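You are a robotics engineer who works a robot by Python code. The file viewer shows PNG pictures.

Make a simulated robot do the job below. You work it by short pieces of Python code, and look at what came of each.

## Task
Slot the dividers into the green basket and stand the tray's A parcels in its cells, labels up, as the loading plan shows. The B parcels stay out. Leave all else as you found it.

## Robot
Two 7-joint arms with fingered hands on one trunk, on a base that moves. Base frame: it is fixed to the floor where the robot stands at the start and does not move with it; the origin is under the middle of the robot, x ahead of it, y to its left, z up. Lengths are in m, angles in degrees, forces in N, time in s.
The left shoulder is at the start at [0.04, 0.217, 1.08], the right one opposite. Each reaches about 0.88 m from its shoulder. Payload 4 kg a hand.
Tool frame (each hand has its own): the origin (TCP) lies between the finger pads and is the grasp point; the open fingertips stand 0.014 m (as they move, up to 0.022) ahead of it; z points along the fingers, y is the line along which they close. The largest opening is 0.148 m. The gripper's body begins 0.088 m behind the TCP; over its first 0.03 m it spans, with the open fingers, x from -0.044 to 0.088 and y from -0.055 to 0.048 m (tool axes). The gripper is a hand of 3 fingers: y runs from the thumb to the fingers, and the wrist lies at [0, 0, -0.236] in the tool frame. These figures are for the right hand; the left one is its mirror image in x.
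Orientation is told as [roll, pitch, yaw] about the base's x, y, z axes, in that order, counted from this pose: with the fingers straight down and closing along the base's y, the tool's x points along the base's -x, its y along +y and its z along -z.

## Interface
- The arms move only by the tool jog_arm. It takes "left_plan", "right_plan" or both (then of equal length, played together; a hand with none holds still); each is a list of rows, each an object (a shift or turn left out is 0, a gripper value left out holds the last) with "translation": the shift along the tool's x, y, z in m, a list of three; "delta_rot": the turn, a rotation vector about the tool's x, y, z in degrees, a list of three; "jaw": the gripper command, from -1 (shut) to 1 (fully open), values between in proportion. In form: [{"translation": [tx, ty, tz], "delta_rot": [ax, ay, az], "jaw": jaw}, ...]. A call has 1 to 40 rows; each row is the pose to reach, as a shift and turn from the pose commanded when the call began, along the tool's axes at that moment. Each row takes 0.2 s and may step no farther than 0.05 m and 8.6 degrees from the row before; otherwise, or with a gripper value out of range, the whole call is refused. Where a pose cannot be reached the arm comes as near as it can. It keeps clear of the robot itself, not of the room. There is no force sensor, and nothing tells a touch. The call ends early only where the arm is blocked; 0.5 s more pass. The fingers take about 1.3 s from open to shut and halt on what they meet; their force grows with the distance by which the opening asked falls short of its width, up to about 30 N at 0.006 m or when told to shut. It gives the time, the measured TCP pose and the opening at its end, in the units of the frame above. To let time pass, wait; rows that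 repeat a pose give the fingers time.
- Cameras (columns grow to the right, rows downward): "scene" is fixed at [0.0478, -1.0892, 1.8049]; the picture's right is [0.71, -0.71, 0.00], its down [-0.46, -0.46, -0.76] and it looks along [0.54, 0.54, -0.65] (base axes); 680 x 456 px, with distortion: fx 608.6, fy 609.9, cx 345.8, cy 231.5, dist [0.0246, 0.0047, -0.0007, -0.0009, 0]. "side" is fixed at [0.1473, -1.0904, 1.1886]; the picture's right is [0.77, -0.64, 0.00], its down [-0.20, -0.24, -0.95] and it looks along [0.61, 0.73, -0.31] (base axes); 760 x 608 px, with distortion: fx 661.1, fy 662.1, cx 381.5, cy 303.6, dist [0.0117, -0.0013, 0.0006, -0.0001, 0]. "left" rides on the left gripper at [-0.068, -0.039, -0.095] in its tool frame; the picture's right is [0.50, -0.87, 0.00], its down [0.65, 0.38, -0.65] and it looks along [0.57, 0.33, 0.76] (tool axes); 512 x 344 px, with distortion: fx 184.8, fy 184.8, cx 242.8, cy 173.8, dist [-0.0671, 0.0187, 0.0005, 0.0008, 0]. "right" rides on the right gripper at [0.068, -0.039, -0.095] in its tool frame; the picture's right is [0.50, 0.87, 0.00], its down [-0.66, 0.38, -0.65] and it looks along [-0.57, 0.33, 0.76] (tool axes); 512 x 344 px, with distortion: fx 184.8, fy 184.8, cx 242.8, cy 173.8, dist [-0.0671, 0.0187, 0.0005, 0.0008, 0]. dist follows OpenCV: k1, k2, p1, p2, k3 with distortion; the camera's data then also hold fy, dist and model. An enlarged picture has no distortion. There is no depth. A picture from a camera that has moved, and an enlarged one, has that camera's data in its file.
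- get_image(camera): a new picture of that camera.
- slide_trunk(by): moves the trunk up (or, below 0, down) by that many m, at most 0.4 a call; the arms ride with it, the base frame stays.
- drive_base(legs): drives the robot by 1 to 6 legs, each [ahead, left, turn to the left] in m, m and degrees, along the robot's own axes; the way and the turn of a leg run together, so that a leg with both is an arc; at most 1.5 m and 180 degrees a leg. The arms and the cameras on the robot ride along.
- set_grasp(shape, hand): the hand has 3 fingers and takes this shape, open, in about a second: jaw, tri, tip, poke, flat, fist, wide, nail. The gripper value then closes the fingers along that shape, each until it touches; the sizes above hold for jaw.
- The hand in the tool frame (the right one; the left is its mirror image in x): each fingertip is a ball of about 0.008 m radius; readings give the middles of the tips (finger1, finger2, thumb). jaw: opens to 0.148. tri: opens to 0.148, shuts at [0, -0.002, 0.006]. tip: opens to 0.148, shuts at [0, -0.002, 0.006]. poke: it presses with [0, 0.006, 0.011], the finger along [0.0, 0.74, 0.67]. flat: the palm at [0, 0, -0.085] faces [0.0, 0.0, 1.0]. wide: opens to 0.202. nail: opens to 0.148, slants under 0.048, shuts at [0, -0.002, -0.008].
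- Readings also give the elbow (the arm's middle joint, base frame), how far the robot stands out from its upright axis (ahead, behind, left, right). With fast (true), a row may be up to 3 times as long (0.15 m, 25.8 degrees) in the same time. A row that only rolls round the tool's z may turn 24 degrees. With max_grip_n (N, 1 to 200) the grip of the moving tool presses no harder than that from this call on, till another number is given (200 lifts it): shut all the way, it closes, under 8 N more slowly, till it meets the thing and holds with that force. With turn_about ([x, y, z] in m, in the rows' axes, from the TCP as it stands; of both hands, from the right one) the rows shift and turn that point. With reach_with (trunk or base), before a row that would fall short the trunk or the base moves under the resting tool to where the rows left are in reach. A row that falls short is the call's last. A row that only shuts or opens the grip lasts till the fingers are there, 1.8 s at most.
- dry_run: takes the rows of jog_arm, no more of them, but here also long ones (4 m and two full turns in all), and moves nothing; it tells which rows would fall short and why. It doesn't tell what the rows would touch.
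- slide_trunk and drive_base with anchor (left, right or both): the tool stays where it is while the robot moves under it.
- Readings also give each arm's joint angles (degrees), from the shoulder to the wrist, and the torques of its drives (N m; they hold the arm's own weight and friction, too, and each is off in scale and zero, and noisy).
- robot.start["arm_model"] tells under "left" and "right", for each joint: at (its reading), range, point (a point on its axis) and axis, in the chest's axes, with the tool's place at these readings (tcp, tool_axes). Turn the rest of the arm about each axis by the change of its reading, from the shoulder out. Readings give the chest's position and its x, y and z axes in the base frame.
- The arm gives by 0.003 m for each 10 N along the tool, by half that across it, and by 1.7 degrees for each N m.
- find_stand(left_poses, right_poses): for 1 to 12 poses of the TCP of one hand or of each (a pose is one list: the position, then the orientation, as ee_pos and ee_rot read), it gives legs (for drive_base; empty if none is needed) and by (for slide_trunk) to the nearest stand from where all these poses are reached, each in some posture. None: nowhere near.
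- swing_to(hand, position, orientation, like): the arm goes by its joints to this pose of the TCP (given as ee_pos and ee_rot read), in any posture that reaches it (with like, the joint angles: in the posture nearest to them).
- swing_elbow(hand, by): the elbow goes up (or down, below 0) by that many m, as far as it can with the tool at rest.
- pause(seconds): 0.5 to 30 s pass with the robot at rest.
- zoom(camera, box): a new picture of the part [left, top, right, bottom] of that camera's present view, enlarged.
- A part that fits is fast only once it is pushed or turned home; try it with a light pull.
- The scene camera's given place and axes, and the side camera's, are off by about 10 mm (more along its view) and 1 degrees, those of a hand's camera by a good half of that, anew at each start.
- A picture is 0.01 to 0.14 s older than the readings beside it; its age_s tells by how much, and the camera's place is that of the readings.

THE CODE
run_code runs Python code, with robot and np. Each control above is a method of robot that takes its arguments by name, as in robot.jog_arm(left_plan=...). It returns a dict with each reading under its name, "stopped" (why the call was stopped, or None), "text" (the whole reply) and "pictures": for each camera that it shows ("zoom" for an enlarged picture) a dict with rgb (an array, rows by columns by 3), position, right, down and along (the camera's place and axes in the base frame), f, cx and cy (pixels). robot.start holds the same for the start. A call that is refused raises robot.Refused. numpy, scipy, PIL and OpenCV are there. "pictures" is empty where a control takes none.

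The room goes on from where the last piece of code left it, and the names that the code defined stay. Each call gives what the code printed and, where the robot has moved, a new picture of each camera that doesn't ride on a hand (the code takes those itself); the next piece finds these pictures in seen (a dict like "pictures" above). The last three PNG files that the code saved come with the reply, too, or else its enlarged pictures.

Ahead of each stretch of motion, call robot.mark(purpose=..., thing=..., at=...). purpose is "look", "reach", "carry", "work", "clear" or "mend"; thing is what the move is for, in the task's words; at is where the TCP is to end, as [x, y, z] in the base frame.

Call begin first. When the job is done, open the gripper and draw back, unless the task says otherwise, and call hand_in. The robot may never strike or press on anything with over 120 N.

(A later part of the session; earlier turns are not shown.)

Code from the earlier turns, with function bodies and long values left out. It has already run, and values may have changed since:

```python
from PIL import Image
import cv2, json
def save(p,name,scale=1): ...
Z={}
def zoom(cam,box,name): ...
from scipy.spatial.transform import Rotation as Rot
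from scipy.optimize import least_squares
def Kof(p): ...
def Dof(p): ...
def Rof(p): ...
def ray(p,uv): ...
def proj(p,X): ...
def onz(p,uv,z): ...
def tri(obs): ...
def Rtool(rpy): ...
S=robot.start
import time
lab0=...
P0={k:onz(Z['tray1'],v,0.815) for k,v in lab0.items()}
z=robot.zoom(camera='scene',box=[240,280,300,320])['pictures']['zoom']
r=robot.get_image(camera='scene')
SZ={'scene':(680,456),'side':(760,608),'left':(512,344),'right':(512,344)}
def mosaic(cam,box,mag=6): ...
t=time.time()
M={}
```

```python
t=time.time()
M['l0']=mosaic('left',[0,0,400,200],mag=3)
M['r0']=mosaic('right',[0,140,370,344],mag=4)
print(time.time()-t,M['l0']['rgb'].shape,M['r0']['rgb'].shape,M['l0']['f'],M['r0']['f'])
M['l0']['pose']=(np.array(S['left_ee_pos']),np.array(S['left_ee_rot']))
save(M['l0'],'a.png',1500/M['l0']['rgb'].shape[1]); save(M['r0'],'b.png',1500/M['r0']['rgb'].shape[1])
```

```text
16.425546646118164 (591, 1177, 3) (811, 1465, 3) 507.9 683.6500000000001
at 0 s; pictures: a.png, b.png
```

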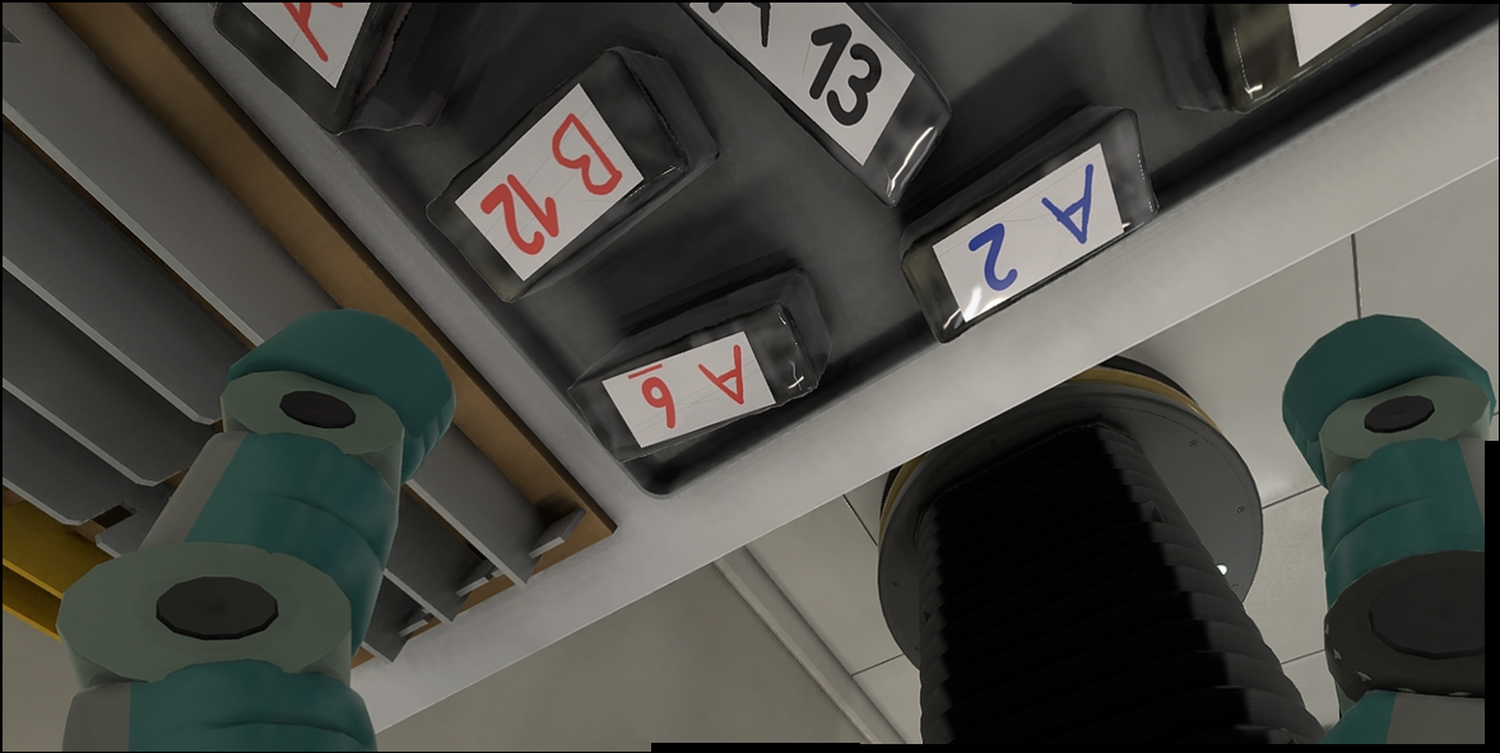

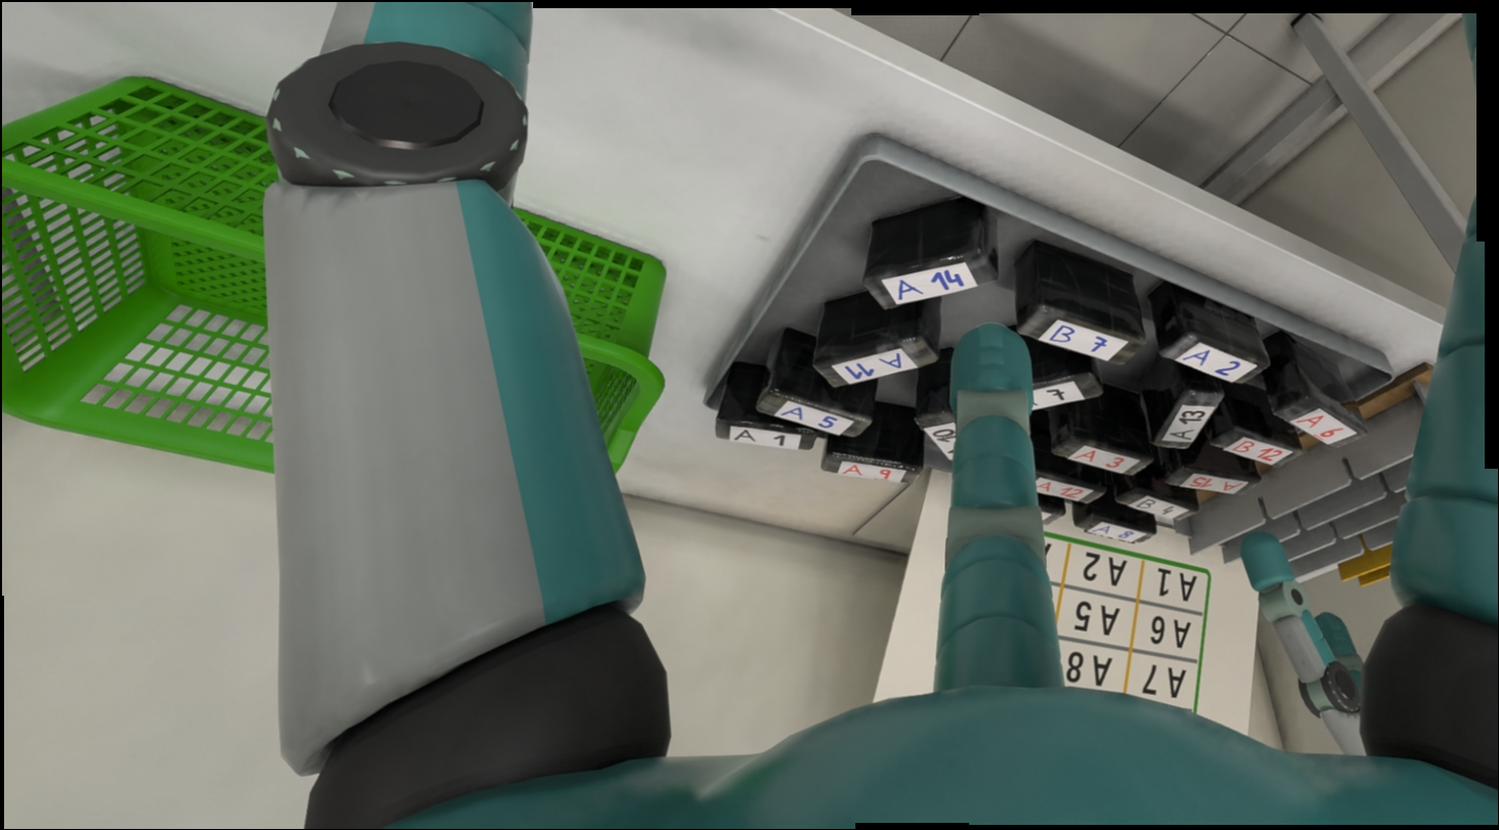

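```python
def topview(p,c,half,res,z=None,yaw=0):
    # image: right = -y, down = -x (as robot sees), optionally turned by yaw
    z=c[2] if z is None else z
    hx,hy=(half,half) if np.isscalar(half) else half
    nu,nv=int(2*hy/res),int(2*hx/res)
    U,V=np.meshgrid(np.arange(nu),np.arange(nv))
    ca,sa=np.cos(np.radians(yaw)),np.sin(np.radians(yaw))
    def toW(u,v):
        a=hx-v*res; b=hy-u*res
        return np.stack([c[0]+ca*a-sa*b,c[1]+sa*a+ca*b,np.full(np.shape(u),z)],-1)
    X=toW(U,V).reshape(-1,3)
    cc=(X-p['position'])@Rof(p).T
    x=cc[:,0]/cc[:,2];y=cc[:,1]/cc[:,2]
    D=Dof(p)
    if D.any():
        r2=x*x+y*y; k=1+D[0]*r2+D[1]*r2*r2
        x,y=x*k+2*D[2]*x*y+D[3]*(r2+2*x*x),y*k+D[2]*(r2+2*y*y)+2*D[3]*x*y
    mu=(x*p['f']+p['cx']);mv=(y*p.get('fy',p['f'])+p['cy']); mu[cc[:,2]<=0]=-1
    im=cv2.remap(p['rgb'],mu.reshape(nv,nu).astype(np.float32),mv.reshape(nv,nu).astype(np.float32),cv2.INTER_LINEAR)
    return im,toW
def label_quad(p,c,res=0.0002,half=0.06):
    im,toW=topview(p,c,half,res)
    g=im.min(2).astype(float)
    n=g.shape[0]
    top=np.percentile(g[n//4:3*n//4,n//4:3*n//4],96)
    m=(g>0.72*top).astype(np.uint8)
    m=cv2.morphologyEx(m,cv2.MORPH_OPEN,np.ones((3,3),np.uint8))
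    m=cv2.morphologyEx(m,cv2.MORPH_CLOSE,np.ones((15,15),np.uint8))
    cs,_=cv2.findContours(m,cv2.RETR_EXTERNAL,cv2.CHAIN_APPROX_NONE)
    best=None
    for k in cs:
        h=cv2.convexHull(k); (cx,cy),(w,hh),a=cv2.minAreaRect(h)
        L,Wd=max(w,hh)*res,min(w,hh)*res
        if 0.038<L<0.065 and 0.016<Wd<0.033:
            d=np.hypot(cx-n/2,cy-n/2)*res
            if best is None or d<best[0]: best=(d,h)
    if best is None or best[0]>0.032: return None
    q=cv2.boxPoints(cv2.minAreaRect(best[1]))
    gm=cv2.GaussianBlur(im.max(2).astype(np.float32),(0,0),1.5)
    from scipy.ndimage import map_coordinates
    q=q.astype(float); worst=0
    for it in range(2):
        lines=[]; cen=q.mean(0); worst=1
        for i in range(4):
            a,b=q[i],q[(i+1)%4]; d=(b-a)/np.linalg.norm(b-a); nn=np.array([d[1],-d[0]])
            if nn@(a-cen)<0: nn=-nn
            ts=np.linspace(0.06,0.94,50); ss=np.arange(-12,12.01,0.25) if it==0 else np.arange(-6,6.01,0.25)
            pts=a+(b-a)*ts[:,None]; G=pts[:,None,:]+ss[None,:,None]*nn
            v=map_coordinates(gm,[G[...,1],G[...,0]],order=1); dv=-np.gradient(v,axis=1)
            dv=cv2.GaussianBlur(dv,(0,0),3,sigmaY=0.01)
            e=pts+ss[dv.argmax(1)][:,None]*nn
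            vx,vy,x0,y0=cv2.fitLine(e.astype(np.float32),cv2.DIST_L1,0,0.01,0.01).ravel()
            r=np.abs((e-[x0,y0])@[vy,-vx]); ok=r<1.5; worst=min(worst,ok.mean())
            if ok.sum()>5: vx,vy,x0,y0=cv2.fitLine(e[ok].astype(np.float32),cv2.DIST_L2,0,0.01,0.01).ravel()
            lines.append(np.array([vy,-vx,-(vy*x0-vx*y0)],float))
        q=np.array([(lambda h:h[:2]/h[2])(np.cross(lines[i-1],lines[i])) for i in range(4)])
    Wq=toW(q[:,0],q[:,1])
    return Wq,worst
def rectinfo(Wq):
    e=[Wq[(i+1)%4]-Wq[i] for i in range(4)]; l=[np.linalg.norm(x) for x in e]
    i=0 if l[0]>l[1] else 1
    d=e[i]-e[i+2]; a=(np.degrees(np.arctan2(d[1],d[0])))%180
    return Wq.mean(0),a,(l[i]+l[i+2])/2,(l[1-i]+l[3-i])/2
def order_quad(Wq,ang):
    d=np.array([np.cos(np.radians(ang)),np.sin(np.radians(ang)),0]); n=np.array([-d[1],d[0],0]); c=Wq.mean(0)
    return np.array([Wq[np.argmax((Wq-c)@(a*d/2+b*n))] for a,b in [(1,1),(-1,1),(-1,-1),(1,-1)]])
LQ={}
for k,c in P0.items():
    for m in ['sc0','si0','l0','r0']:
        r=label_quad(M[m],c)
        if r is None: continue
        cc,a,L,Wd=rectinfo(r[0]); LQ[k,m]=r
        print(k,m,cc[:2],round(a,1),round(L,4),round(Wd,4),r[1])
```

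```text
A14 sc0 [ 0.5592 -0.2917] 139.2 0.05 0.0233 0.94
A14 si0 [ 0.5546 -0.2937] 136.7 0.0497 0.0239 0.76
A14 r0 [ 0.5445 -0.2875] 138.8 0.0483 0.0228 0.82
A11 sc0 [ 0.6502 -0.2819] 144.1 0.0502 0.0233 1
A11 si0 [ 0.6469 -0.2819] 141.2 0.0501 0.024 0.98
A11 r0 [ 0.6346 -0.28  ] 143.3 0.0489 0.0231 0.92
A1 sc0 [ 0.7798 -0.3108] 104.7 0.0502 0.0236 0.94
A5 sc0 [ 0.7303 -0.2897] 86.4 0.0502 0.0236 1
A5 si0 [ 0.7273 -0.2899] 84.3 0.0517 0.0235 0.92
A5 r0 [ 0.7133 -0.2888] 85.6 0.0493 0.0238 0.92
A10 sc0 [ 0.7095 -0.1911] 50.7 0.0502 0.0232 1
A10 si0 [ 0.7118 -0.1863] 49.6 0.0516 0.0233 0.72
A10 r0 [ 0.6964 -0.1922] 51.8 0.0497 0.0227 0.12
A7 sc0 [ 0.6257 -0.1674] 144.4 0.0503 0.0234 0.96
A7 si0 [ 0.6277 -0.162 ] 142.3 0.0506 0.0244 0.78
B7 sc0 [ 0.5562 -0.1842] 93.7 0.0502 0.0232 1
B7 si0 [ 0.5588 -0.174 ] 91.7 0.052 0.0231 0.96
B7 r0 [ 0.5472 -0.1834] 92.9 0.0497 0.0231 0.98
A2 sc0 [ 0.537  -0.0957] 89.4 0.05 0.0232 1
A2 si0 [ 0.5392 -0.0922] 87.2 0.0521 0.0231 0.86
A2 r0 [ 0.5261 -0.0977] 88.2 0.049 0.0228 0.88
A13 sc0 [ 0.6038 -0.06  ] 24.1 0.0503 0.023 0.98
A13 si0 [ 0.6096 -0.0511] 23.6 0.0511 0.0235 0.86
A13 l0 [ 0.6079 -0.0522] 26.1 0.0452 0.0207 0.42
A13 r0 [ 0.5936 -0.0622] 23.4 0.0494 0.023 0.68
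A3 sc0 [ 0.6736 -0.0796] 92.3 0.05 0.0235 0.98
A3 si0 [ 0.6814 -0.0671] 90.0 0.0523 0.0238 0.98
A3 r0 [ 0.6649 -0.0811] 91.0 0.0499 0.0239 0.94
A12 sc0 [ 0.7324 -0.079 ] 93.1 0.0497 0.0233 0.98
A12 si0 [ 0.7412 -0.067 ] 91.1 0.0512 0.0232 0.62
A12 r0 [ 0.7232 -0.0803] 93.5 0.0482 0.0233 0.5
A4 sc0 [ 0.7892 -0.0815] 90.1 0.0504 0.023 1
B4 sc0 [0.7273 0.0163] 85.5 0.0493 0.0233 1
B4 si0 [0.7336 0.0195] 84.2 0.0507 0.0232 0.94
B4 r0 [0.7142 0.013 ] 81.6 0.0566 0.0286 0.3
A15 sc0 [0.669  0.0247] 102.8 0.0496 0.0232 1
A15 si0 [0.6756 0.0299] 100.1 0.0513 0.0231 0.8
A15 r0 [0.6553 0.0182] 101.8 0.0485 0.0229 0.54
B12 sc0 [0.6108 0.0157] 91.6 0.0506 0.0233 0.36
B12 si0 [0.6164 0.0193] 89.9 0.05 0.0231 0.86
B12 l0 [0.6205 0.0242] 90.3 0.0478 0.022 1
B12 r0 [0.5983 0.0086] 91.1 0.0478 0.0229 0.72
A6 si0 [0.5658 0.0454] 77.2 0.0531 0.0235 0.9
A6 l0 [0.5616 0.0282] 77.6 0.05 0.0228 1
A6 r0 [0.5499 0.023 ] 78.1 0.0504 0.0234 0.92
at 0 s; pictures: none, as the robot has not moved
```

```python
from scipy.sparse import lil_matrix
OBS=[]  # (pic name, point name, uv, sigma px)
FIX={}  # point name -> (xyz, sigma)
ANG={k:rectinfo(LQ[k,'sc0'][0])[1] if (k,'sc0') in LQ else rectinfo(LQ[k,'si0'][0])[1] for k in P0 if (k,'sc0') in LQ or (k,'si0') in LQ}
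for (k,m),(Wq,q) in LQ.items():
    if q<0.7: continue
    uv=proj(M[m],order_quad(Wq,ANG[k]))
    for i in range(4): OBS.append((m,f'{k}.{i}',uv[i],1.0))
def tipsW(S,h): return np.array(S[h+'_ee_pos'])+(Rtool(S[h+'_ee_rot'])@np.array(S[h+'_fingertips']).T).T
for h in ['left','right']:
    for i,X in enumerate(tipsW(S,h)): FIX[f'{h}tip0.{i}']=(X,0.001)
for n,uv in {'righttip0.0':(184,619),'righttip0.2':(414,667),'righttip0.1':(390,487),'lefttip0.2':(349,273),'lefttip0.0':(332,157)}.items(): OBS.append(('sc0',n,np.array(uv)*2.,4))
for n,uv in {'righttip0.2':(263,238),'righttip0.1':(324,130),'lefttip0.2':(384,55)}.items(): OBS.append(('si0',n,np.array(uv)*2.5,5))
OBS.append(('r0','lefttip0.2',np.array([1261,552])*1465/1500,3))
CAL={c:np.zeros(6) for c in SZ}; PIC={}
def corr(p,cal=None,extra=None):
    q=dict(p); d=CAL[p['cam']] if cal is None else cal
    if extra is not None: d=d+extra
    R=Rof(p); Rn=Rot.from_rotvec(d[:3]).as_matrix().T@R
    q['position']=p['position']+R.T@d[3:]; q['right'],q['down'],q['along']=Rn
    return q
def C(m): return corr(M[m],extra=PIC.get(m))
PTS={}
def BA(extra_res=None,verbose=True):
    from collections import Counter
    cnt=Counter(o[1] for o in OBS); names=[n for n in cnt if cnt[n]>1 or n in FIX]; ix={n:i for i,n in enumerate(names)}
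    ob=[o for o in OBS if o[1] in ix]; cams=list(SZ); pics=sorted({o[0] for o in ob if M[o[0]]['cam'] in('left','right')})
    X0=np.array([FIX[n][0] if n in FIX else tri([(C(o[0]),o[2]) for o in ob if o[1]==n])[0] for n in names])
    grp={}
    for o in ob: grp.setdefault(o[0],[]).append(o)
    G={m:(np.array([ix[o[1]] for o in g]),np.array([o[2] for o in g],float),np.array([o[3] for o in g],float),Rof(M[m])) for m,g in grp.items()}
    pri=np.concatenate([[np.radians(.7)]*3+[.007,.007,.012] if c in('scene','side') else [np.radians(.4)]*3+[.004]*3 for c in cams]+[[np.radians(.08)]*3+[.0004]*3]*len(pics))
    nc=len(pri); fi=[n for n in names if n in FIX]
    def res(x):
        X=x[nc:].reshape(-1,3); out=[]
        for m,(ii,uv,sg,R) in G.items():
            p=M[m]; j=cams.index(p['cam']); d=x[6*j:6*j+6]
            if m in pics: j=4+pics.index(m); d=d+x[6*j:6*j+6]
            c=((X[ii]-p['position'])@R.T-d[3:])@Rot.from_rotvec(d[:3]).as_matrix()
            out.append(((c[:,:2]/c[:,2:]*p['f']+[p['cx'],p['cy']]-uv)/sg[:,None]).ravel())
        out.append(x[:nc]/pri)
        for n in fi: out.append((X[ix[n]]-FIX[n][0])/FIX[n][1])
        if extra_res: out.append(np.array(extra_res(lambda n:X[ix[n]],ix)))
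        return np.concatenate(out)
    x0=np.concatenate([CAL[c] for c in cams]+[PIC.get(m,np.zeros(6)) for m in pics]+[X0.ravel()])
    s=least_squares(res,x0,loss='soft_l1',f_scale=2,x_scale=1e-3,max_nfev=40)
    x=s.x; cov=np.linalg.inv(s.jac.T@s.jac); sd=np.sqrt(np.diag(cov))
    for j,c in enumerate(cams):
        CAL[c]=x[6*j:6*j+6].copy()
        if verbose: print(c,np.degrees(CAL[c][:3]).round(2),(CAL[c][3:]*1e3).round(1),'sd',np.degrees(sd[6*j:6*j+3]).round(2),(sd[6*j+3:6*j+6]*1e3).round(1))
    for j,m in enumerate(pics): PIC[m]=x[24+6*j:30+6*j].copy()
    for n in names: PTS[n]=x[nc:].reshape(-1,3)[ix[n]].copy()
    r=res(x); k=0
    for m,(ii,uv,sg,R) in G.items():
        e=r[k:k+2*len(ii)].reshape(-1,2); k+=2*len(ii); nn=np.linalg.norm(e,axis=1)
        if verbose: print(m,len(ii),'med',np.median(nn).round(2),'bad',[(names[ii[i]],round(nn[i],1)) for i in np.where(nn>3)[0]], '' if m not in pics else (np.degrees(PIC[m][:3]).round(2),(PIC[m][3:]*1e3).round(1)))
    if verbose: print('pt sd mm',np.median(sd[nc:].reshape(-1,3),0)*1e3)
BA()
for k in P0:
    if all(f'{k}.{i}' in PTS for i in range(4)):
        Wq=np.array([PTS[f'{k}.{i}'] for i in range(4)]); print(k,*[np.round(v,4) for v in rectinfo(Wq)],Wq[:,2])
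```

```text
scene [-0.11  0.31  0.98] [-9.7  8.1  6.8] sd [0.22 0.21 0.27] [4.9 4.9 6. ]
side [-0.58 -0.21 -0.42] [ 2.2 -2.4  3.7] sd [0.19 0.16 0.31] [3.1 2.9 4.4]
left [-0.11  0.23  0.04] [ 5.8 -0.8  4.9] sd [0.38 0.38 0.3 ] [3.5 1.9 2. ]
right [ 0.36 -0.25  0.2 ] [-1.6  0.1 -0.9] sd [0.24 0.26 0.24] [1.7 1.4 2.3]
sc0 49 med 0.24 bad [] 
si0 55 med 0.15 bad [] 
r0 33 med 0.32 bad [] (array([ 0.01, -0.01,  0.01]), array([-0.,  0., -0.]))
l0 8 med 0.19 bad [] (array([-0.  ,  0.01,  0.  ]), array([ 0., -0.,  0.]))
pt sd mm [1.98   2.3462 2.1559]
A14 [ 0.5577 -0.2857  0.8023] 137.5792 0.0502 0.0235 [0.8022 0.8023 0.8024 0.8021]
A11 [ 0.6467 -0.2802  0.8052] 142.5587 0.0501 0.0234 [0.8054 0.8051 0.8053 0.8052]
A5 [ 0.7251 -0.2907  0.8066] 85.3616 0.0504 0.0235 [0.8065 0.8067 0.8066 0.8065]
A10 [ 0.7058 -0.1926  0.8076] 49.8091 0.0501 0.0231 [0.8075 0.8078 0.8076 0.8076]
A7 [ 0.6239 -0.1657  0.8062] 142.6413 0.0503 0.0232 [0.8059 0.8064 0.8063 0.8062]
B7 [ 0.5533 -0.183   0.8085] 92.492 0.0506 0.0231 [0.8084 0.8088 0.8085 0.8084]
A2 [ 0.5391 -0.0873  0.8019] 88.3571 0.0505 0.0232 [0.8019 0.8019 0.8018 0.8021]
A13 [ 0.6047 -0.0564  0.8053] 22.8995 0.05 0.0232 [0.8053 0.8052 0.8053 0.8055]
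A3 [ 0.6714 -0.0815  0.809 ] 91.1328 0.0502 0.0232 [0.8087 0.8091 0.8089 0.8092]
B4 [0.7312 0.021  0.802 ] 84.5789 0.0503 0.0233 [0.8018 0.8023 0.8021 0.8018]
A15 [0.6731 0.0309 0.8021] 101.3242 0.0503 0.0231 [0.8022 0.802  0.8023 0.8017]
B12 [0.6157 0.0242 0.8008] 90.3534 0.0502 0.023 [0.8002 0.8012 0.8009 0.8009]
A6 [0.5553 0.0245 0.8094] 77.7606 0.0503 0.0231 [0.8095 0.8091 0.8096 0.8092]
at 0 s; pictures: none, as the robot has not moved
```

```python
from PIL import ImageDraw
def crop(p,box,name,s=2,step=50,pts=None,lines=None,gain=1.0):
    l,t,r,b=[int(v) for v in box]
    a=np.clip(255*(p['rgb']/255.)**(1/gain),0,255).astype(np.uint8)
    im=Image.fromarray(a).crop((l,t,r,b)).resize((int((r-l)*s),int((b-t)*s)),Image.BICUBIC); d=ImageDraw.Draw(im)
    f=lambda u,v:((u-l+.5)*s-.5,(v-t+.5)*s-.5)
    if step:
        for x in range(-(-l//step)*step,r,step): d.line([f(x,t),f(x,t+8/s)],fill='red'); d.text((f(x,t)[0]+2,8),str(x),fill='red')
        for y in range(-(-t//step)*step,b,step): d.line([f(l,y),f(l+8/s,y)],fill='red'); d.text((10,f(l,y)[1]-4),str(y),fill='red')
    if pts is not None:
        for u,v in proj(p,pts): x,y=f(u,v); d.line([x-4,y,x+4,y],fill='magenta'); d.line([x,y-4,x,y+4],fill='magenta')
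    for L in lines or []:
        d.line([f(u,v) for u,v in proj(p,L)],fill='magenta')
    if name: im.save(name)
    return im
crop(M['sc0'],[550,50,1050,450],'a.png',2,gain=1.3); crop(M['si0'],[1100,80,1600,380],'b.png',2,gain=1.3); crop(M['sc0'],[150,180,650,520],'c.png',2,gain=1.3)
```

```text
at 0 s; pictures: a.png, b.png, c.png
```

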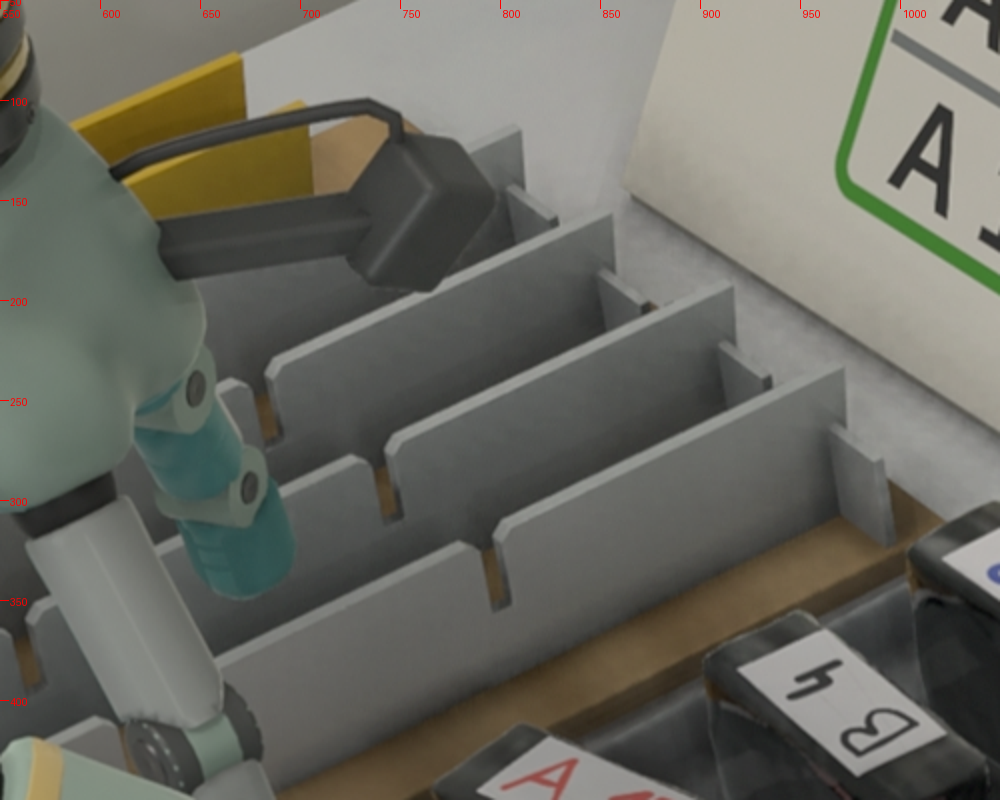

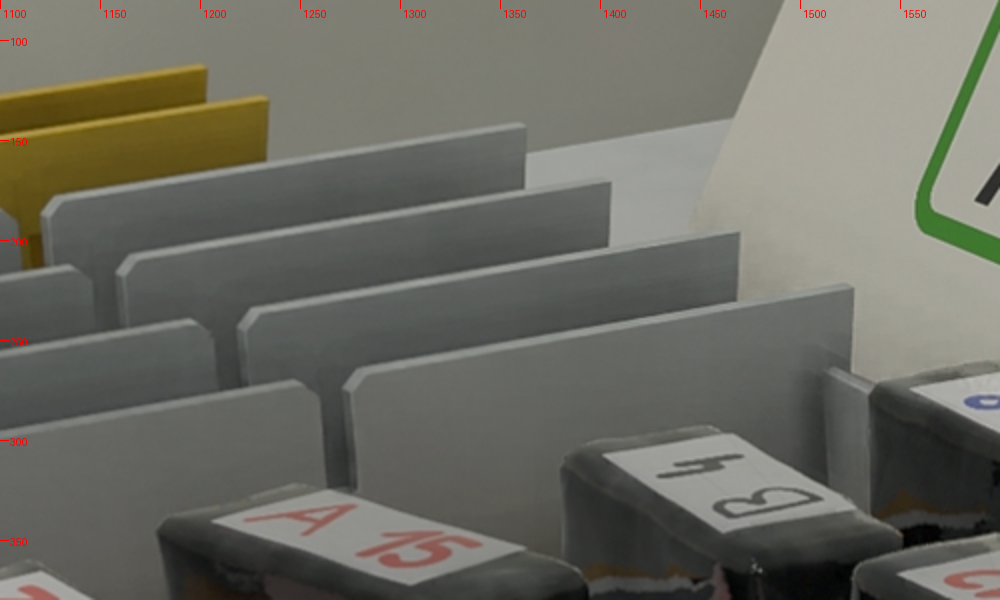

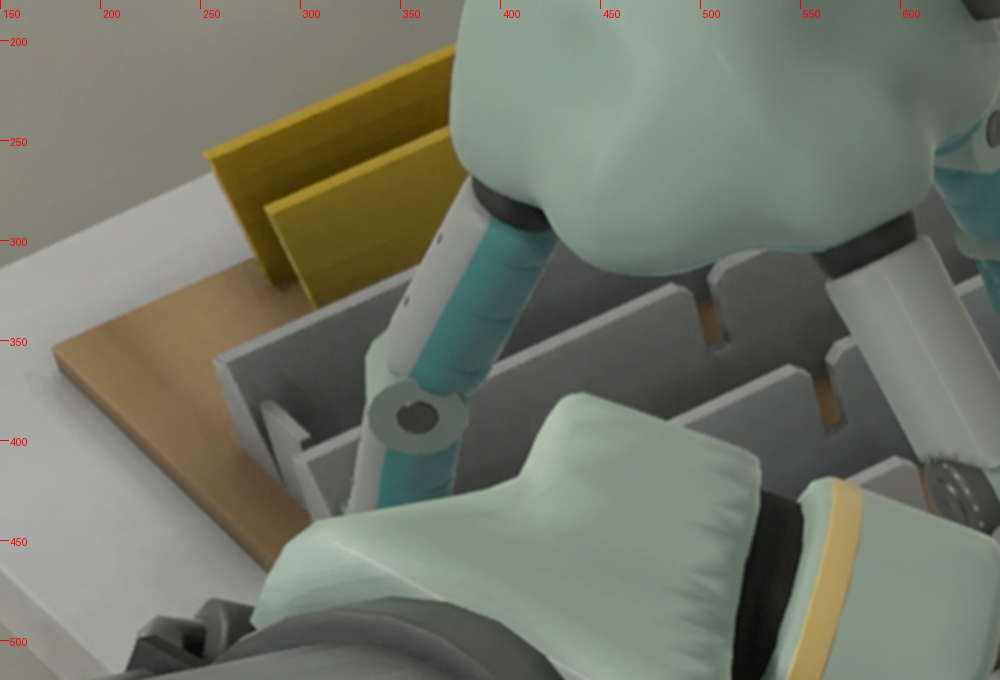

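```python
crop(M['si0'],[450,150,950,580],'a.png',2,gain=1.3); crop(M['l0'],[250,330,550,560],'b.png',4,gain=1.3); crop(M['r0'],[1120,330,1420,600],'c.png',4,gain=1.3)
```

```text
at 0 s; pictures: a.png, b.png, c.png
```

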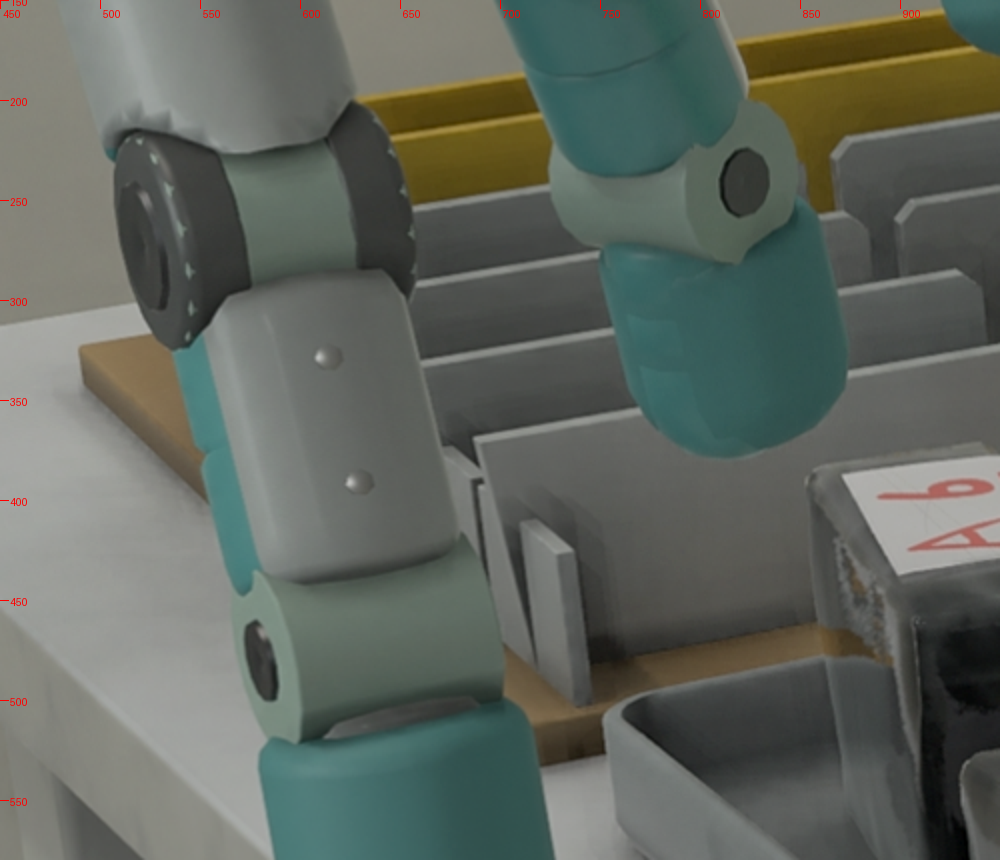

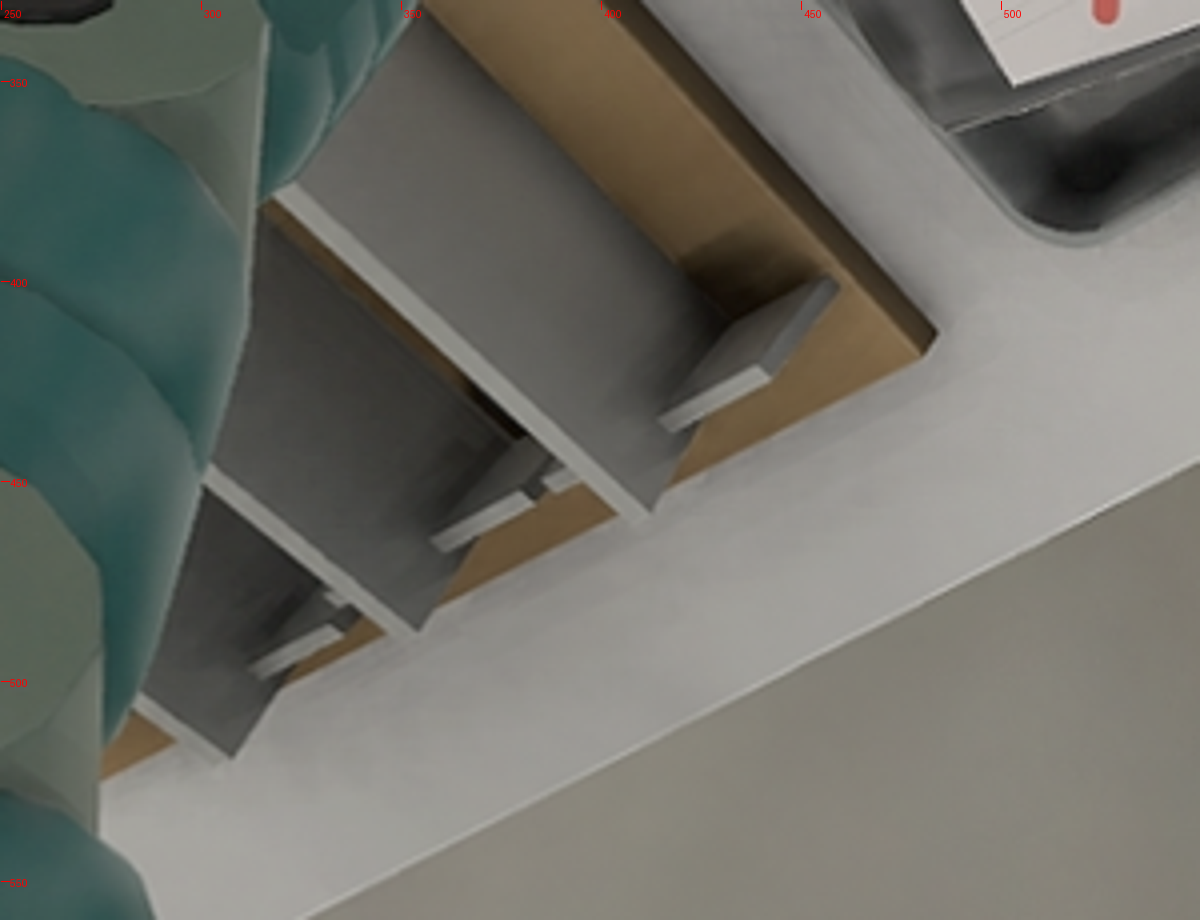

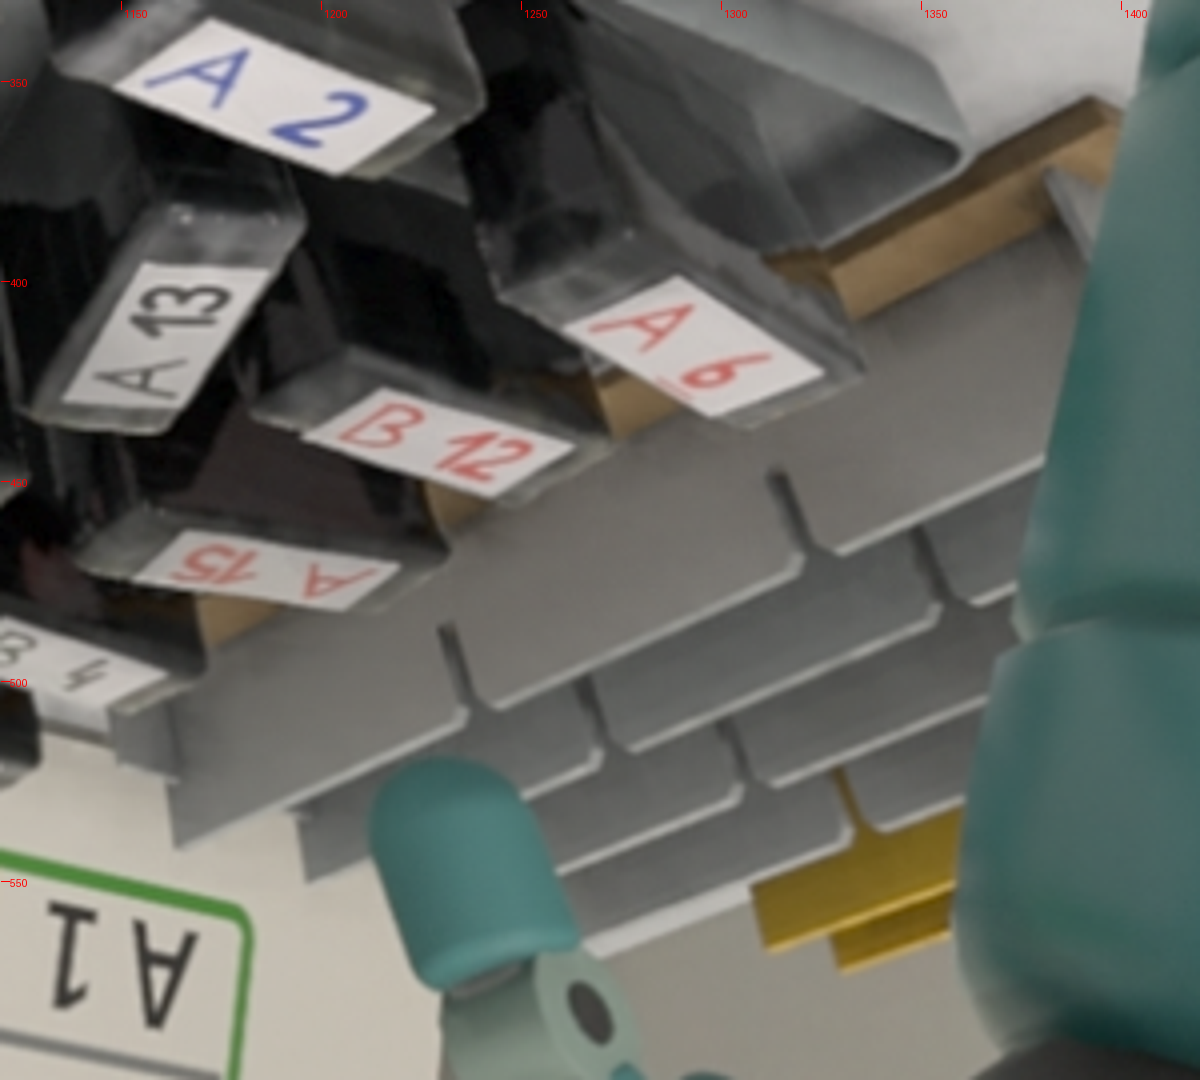

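```python
def cp(o,s,uv): return np.array(o)+(np.array(uv,float)+.5)/s-.5
A_=lambda uv:('sc0',cp((550,50),2,uv)); B_=lambda uv:('si0',cp((1100,80),2,uv)); C_=lambda uv:('sc0',cp((150,180),2,uv))
D_=lambda uv:('si0',cp((450,150),2,uv)); E_=lambda uv:('l0',cp((250,330),4,uv)); F_=lambda uv:('r0',cp((1120,330),4,uv))
feat={'G1far':[A_((842,366)),B_((850,286)),F_((176,848))],'G2far':[A_((731,287)),B_((737,232)),F_((308,882))],'G3far':[A_((609,214)),B_((608,180))],'G4far':[A_((518,127)),B_((522,124))],
'Y1far':[A_((301,102)),B_((265,98)),F_((768,950))],'Y2far':[A_((239,54)),B_((204,66)),F_((841,971))],
'G1s2a':[A_((511,518)),B_((363,371)),F_((460,721))],'G1s2b':[A_((461,543)),B_((299,382)),F_((499,707))],'G1near':[D_((478,439)),E_((642,517))],'G3near':[C_((297,459)),E_((226,760))],
'G1footN':[D_((566,549)),E_((764,374))],'G1footNb':[D_((583,703)),E_((830,283))],'G1s2bot':[A_((501,607)),F_((447,625))],'boardNL':[C_((53,348)),D_((80,348))],'boardNR':[D_((540,727)),E_((922,355))],'boardNRb':[D_((541,766)),E_((938,333)),F_((1092,97))]}
for n,o in feat.items():
    for m,uv in o: OBS.append((m,n,uv,1.2))
BA()
for n in feat: print(n,PTS[n])
zg=PTS['G1far'][2]
for n,o in {'G2near':E_((410,635)),'G4near':C_((220,359))}.items(): print(n,onz(C(o[0]),o[1],zg))
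for n,o in {'Y1near':C_((268,209)),'Y2near':C_((208,156))}.items(): print(n,onz(C(o[0]),o[1],PTS['Y1far'][2]))
im,_=topview(C('sc0'),np.array([0.68,-0.15,0.805]),(0.27,0.62),0.0008); Image.fromarray(im).save('a.png')
crop(M['sc0'],[1500,560,2750,1560],'b.png',1,step=100,gain=1.3); crop(M['si0'],[2050,400,4050,1620],'c.png',0.75,step=100,gain=1.3)
```

```text
scene [-0.31  0.29  1.02] [-8.7  4.   4.6] sd [0.2  0.19 0.25] [4.5 4.5 5.8]
side [-0.68 -0.34 -0.09] [ 5.5 -2.3  1.2] sd [0.18 0.16 0.28] [3.  2.7 4.2]
left [ 0.21 -0.06 -0.06] [9.6 0.7 5.6] sd [0.33 0.31 0.28] [3.6 1.7 1.9]
right [ 0.35 -0.18  0.38] [-1.5 -0.5  0.5] sd [0.23 0.22 0.23] [1.4 1.3 2.1]
sc0 60 med 0.25 bad [] 
si0 69 med 0.22 bad [('boardNRb', np.float64(3.9))] 
r0 41 med 0.34 bad [('boardNRb', np.float64(6.0))] (array([ 0.01, -0.01,  0.01]), array([-0., -0.,  0.]))
l0 14 med 0.42 bad [('boardNR', np.float64(7.4)), ('boardNRb', np.float64(5.3))] (array([ 0.01, -0.  , -0.  ]), array([0.1, 0. , 0. ]))
pt sd mm [2.0246 2.7826 2.2563]
G1far [0.8138 0.1288 0.7944]
G2far [0.8158 0.1741 0.7941]
G3far [0.8136 0.2192 0.7947]
G4far [0.8204 0.2661 0.7947]
Y1far [0.7899 0.3131 0.7954]
Y2far [0.791  0.3417 0.7959]
G1s2a [0.7243 0.1374 0.7939]
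G1s2b [0.7116 0.137  0.7945]
G1near [0.5257 0.1462 0.7959]
G3near [0.5266 0.2419 0.7922]
G1footN [0.5303 0.1251 0.7822]
G1footNb [0.5302 0.1267 0.756 ]
G1s2bot [0.7158 0.133  0.7757]
boardNL [0.5258 0.3681 0.7567]
boardNR [0.5201 0.1182 0.757 ]
boardNRb [0.5189 0.1198 0.7502]
G2near [0.5287 0.1928 0.7944]
G4near [0.5325 0.2846 0.7944]
Y1near [0.5689 0.3264 0.7954]
Y2near [0.5699 0.3553 0.7954]
at 0 s; pictures: a.png, b.png, c.png
```

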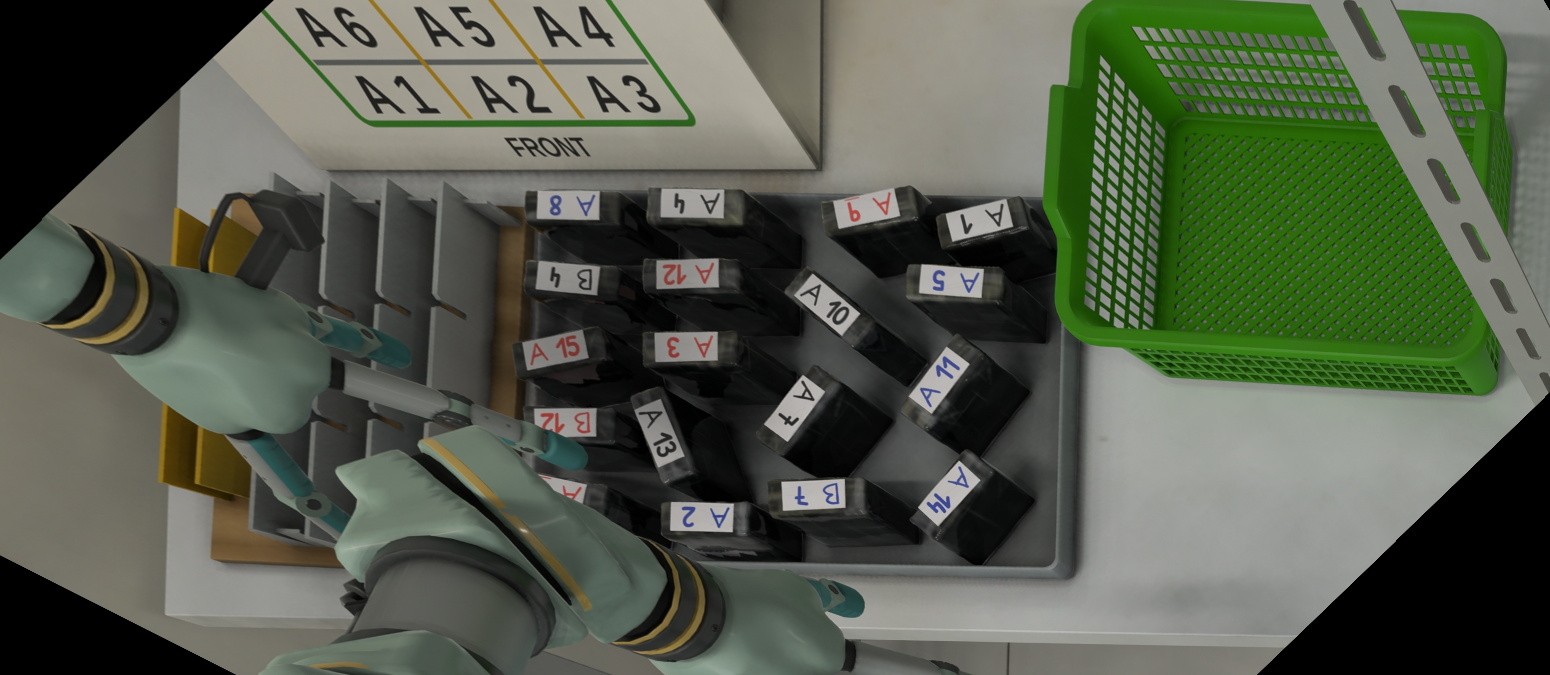

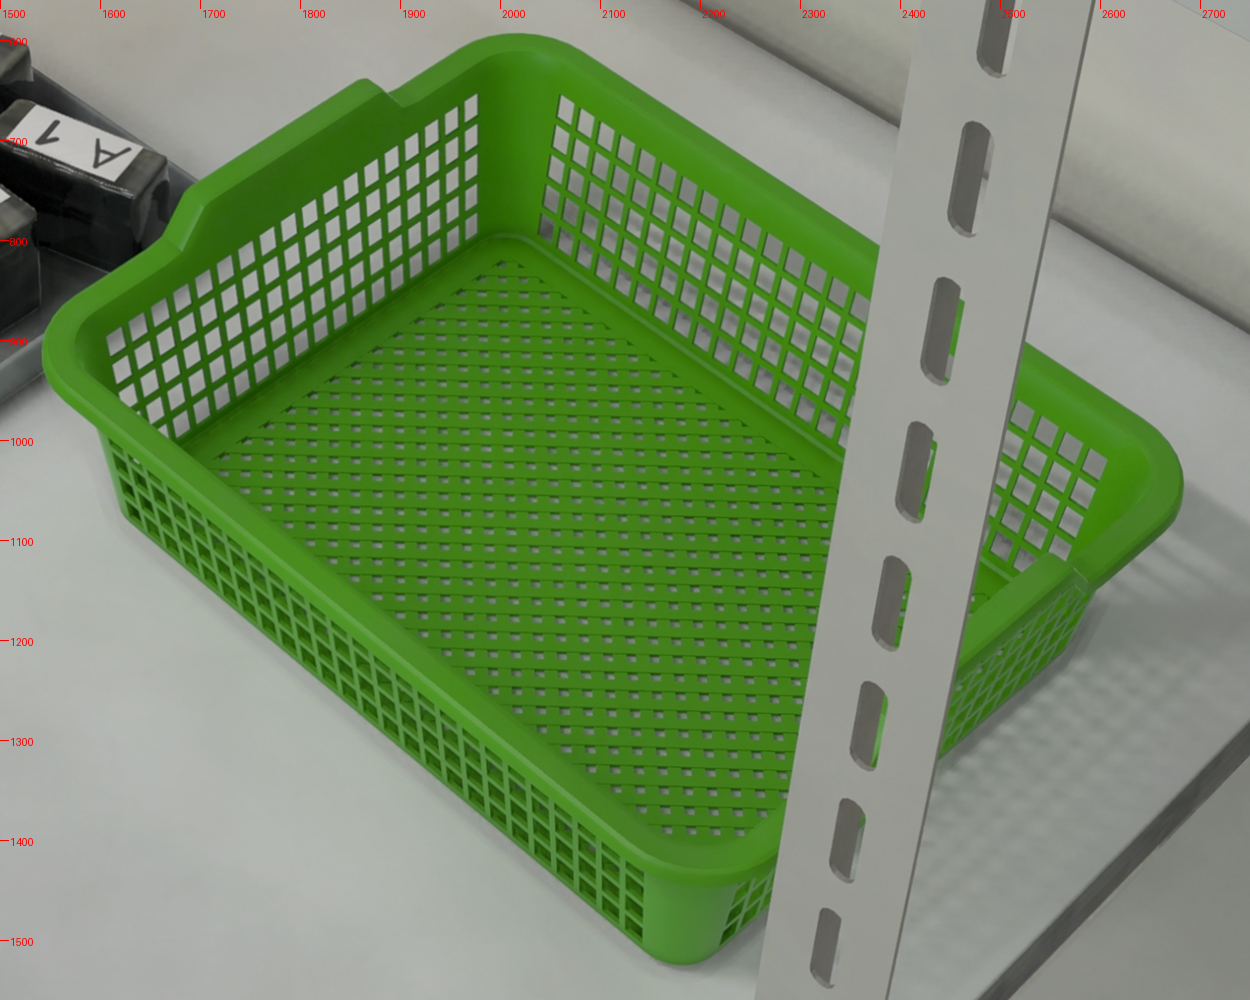

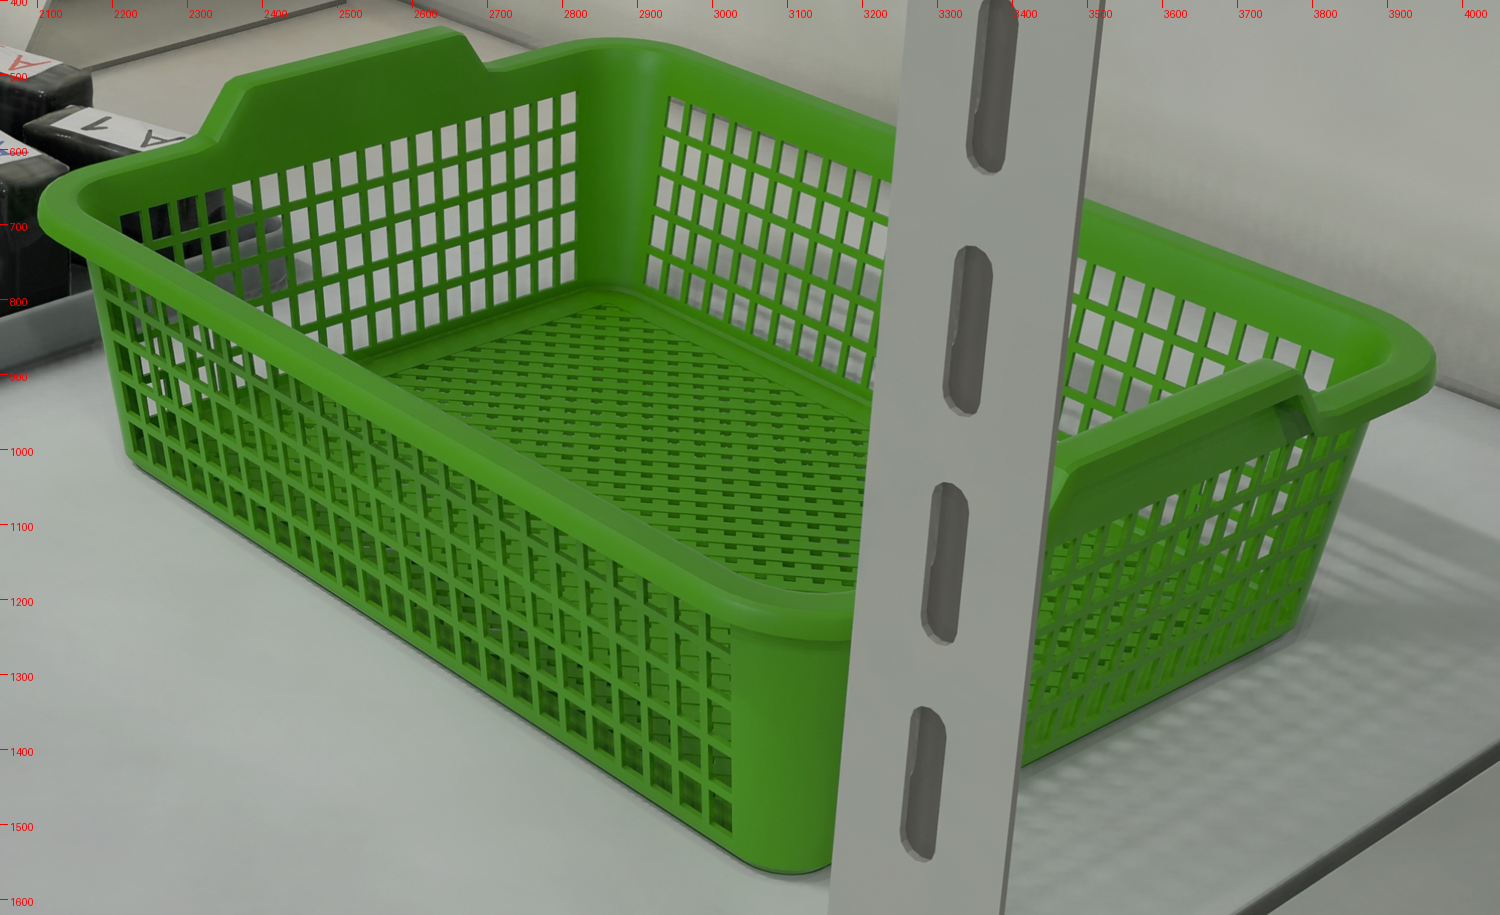

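```python
OBS[:]=[o for o in OBS if o[1] not in('boardNR','boardNRb')]
G_=lambda uv:('sc0',cp((1500,560),1,uv)); H_=lambda uv:('si0',cp((2050,400),.75,uv))
feat={'bLtf':[G_((477,94)),H_((576,91))],'bLtn':[G_((106,338)),H_((120,216))],'bLbf':[G_((477,236)),H_((576,277))],'bBtl':[G_((561,95)),H_((670,97))],'bBbl':[G_((539,234)),H_((645,283))],'bBtr':[G_((1107,459)),H_((1335,360))],'bFbr':[G_((643,941)),H_((733,838))]}
for n,o in feat.items():
    for m,uv in o: OBS.append((m,n,uv,1.5))
BA()
for n in feat: print(n,PTS[n])
print('rim back-left',tri([(C('sc0'),G_((366,79))[1]),(C('si0'),H_((448,27))[1])]))
sc=corr(dict(S['pictures']['scene'],cam='scene')); si=corr(dict(S['pictures']['side'],cam='side'))
print('post bolt low',tri([(sc,(447,452)),(si,(535,601))]))
for uv in [(492,211)]:
    o,d=ray(sc,uv)
    for x in (0.5,0.55,0.6,0.65): print(o+d*(x-o[0])/d[0])
for uv in [(541,400),(553,200)]:
    o,d=ray(si,uv)
    for x in (0.45,0.5,0.55,0.6): print(o+d*(x-o[0])/d[0])
print('table front right',onz(si,(523,570),0.748),onz(si,(720,440),0.748),onz(si,(55,291),0.748),onz(si,(385,600),0.748))
ims=[]
for z in (0.752,0.835):
    im,_=topview(C('sc0'),np.array([0.8,-0.55,z]),(0.17,0.22),0.0005); ims.append(im)
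Image.fromarray(np.hstack(ims)).save('a.png')
```

```text
scene [-0.14  0.31  0.99] [-9.5  7.4  6.3] sd [0.21 0.19 0.24] [4.5 4.6 5.9]
side [-0.6  -0.24 -0.4 ] [ 2.4 -2.6  4.6] sd [0.18 0.15 0.28] [3.  2.7 4.2]
left [-0.11  0.13  0.03] [ 6.4 -0.9  5.2] sd [0.32 0.31 0.28] [3.3 1.7 1.9]
right [ 0.32 -0.27  0.22] [-1.5 -0.3 -1. ] sd [0.23 0.22 0.22] [1.4 1.3 2. ]
sc0 67 med 0.21 bad [] 
si0 74 med 0.17 bad [] 
r0 40 med 0.35 bad [] (array([ 0.01, -0.01,  0.01]), array([-0., -0., -0.]))
l0 12 med 0.2 bad [] (array([-0.  ,  0.01,  0.  ]), array([ 0.1, -0. ,  0. ]))
pt sd mm [2.0016 2.6157 2.1719]
bLtf [ 0.8904 -0.4221  0.8239]
bLtn [ 0.6943 -0.4103  0.8243]
bLbf [ 0.883  -0.4331  0.7584]
bBtl [ 0.9132 -0.4458  0.8232]
bBbl [ 0.9027 -0.4486  0.7559]
bBtr [ 0.8976 -0.7079  0.8237]
bFbr [ 0.6665 -0.6892  0.7555]
rim back-left (array([ 0.8411, -0.4063,  0.8542]), [0.0003, 0.0003])
post bolt low (array([ 0.6184, -0.7777,  0.6905]), [0.0027, 0.0027])
[ 0.5    -0.8428  1.3969]
[ 0.55   -0.8167  1.3535]
[ 0.6    -0.7906  1.3101]
[ 0.65   -0.7644  1.2667]
[ 0.45   -0.8785  1.01  ]
[ 0.5    -0.8432  0.9798]
[ 0.55   -0.808   0.9496]
[ 0.6    -0.7728  0.9195]
[ 0.45   -0.8744  1.1277]
[ 0.5    -0.8385  1.1173]
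[ 0.55   -0.8025  1.1069]
[ 0.6    -0.7666  1.0965]
table front right [ 0.5857 -0.78    0.748 ] [ 0.9731 -0.7883  0.748 ] [0.4831 0.4122 0.748 ] [ 0.46   -0.7261  0.748 ]
at 0 s; pictures: a.png
```

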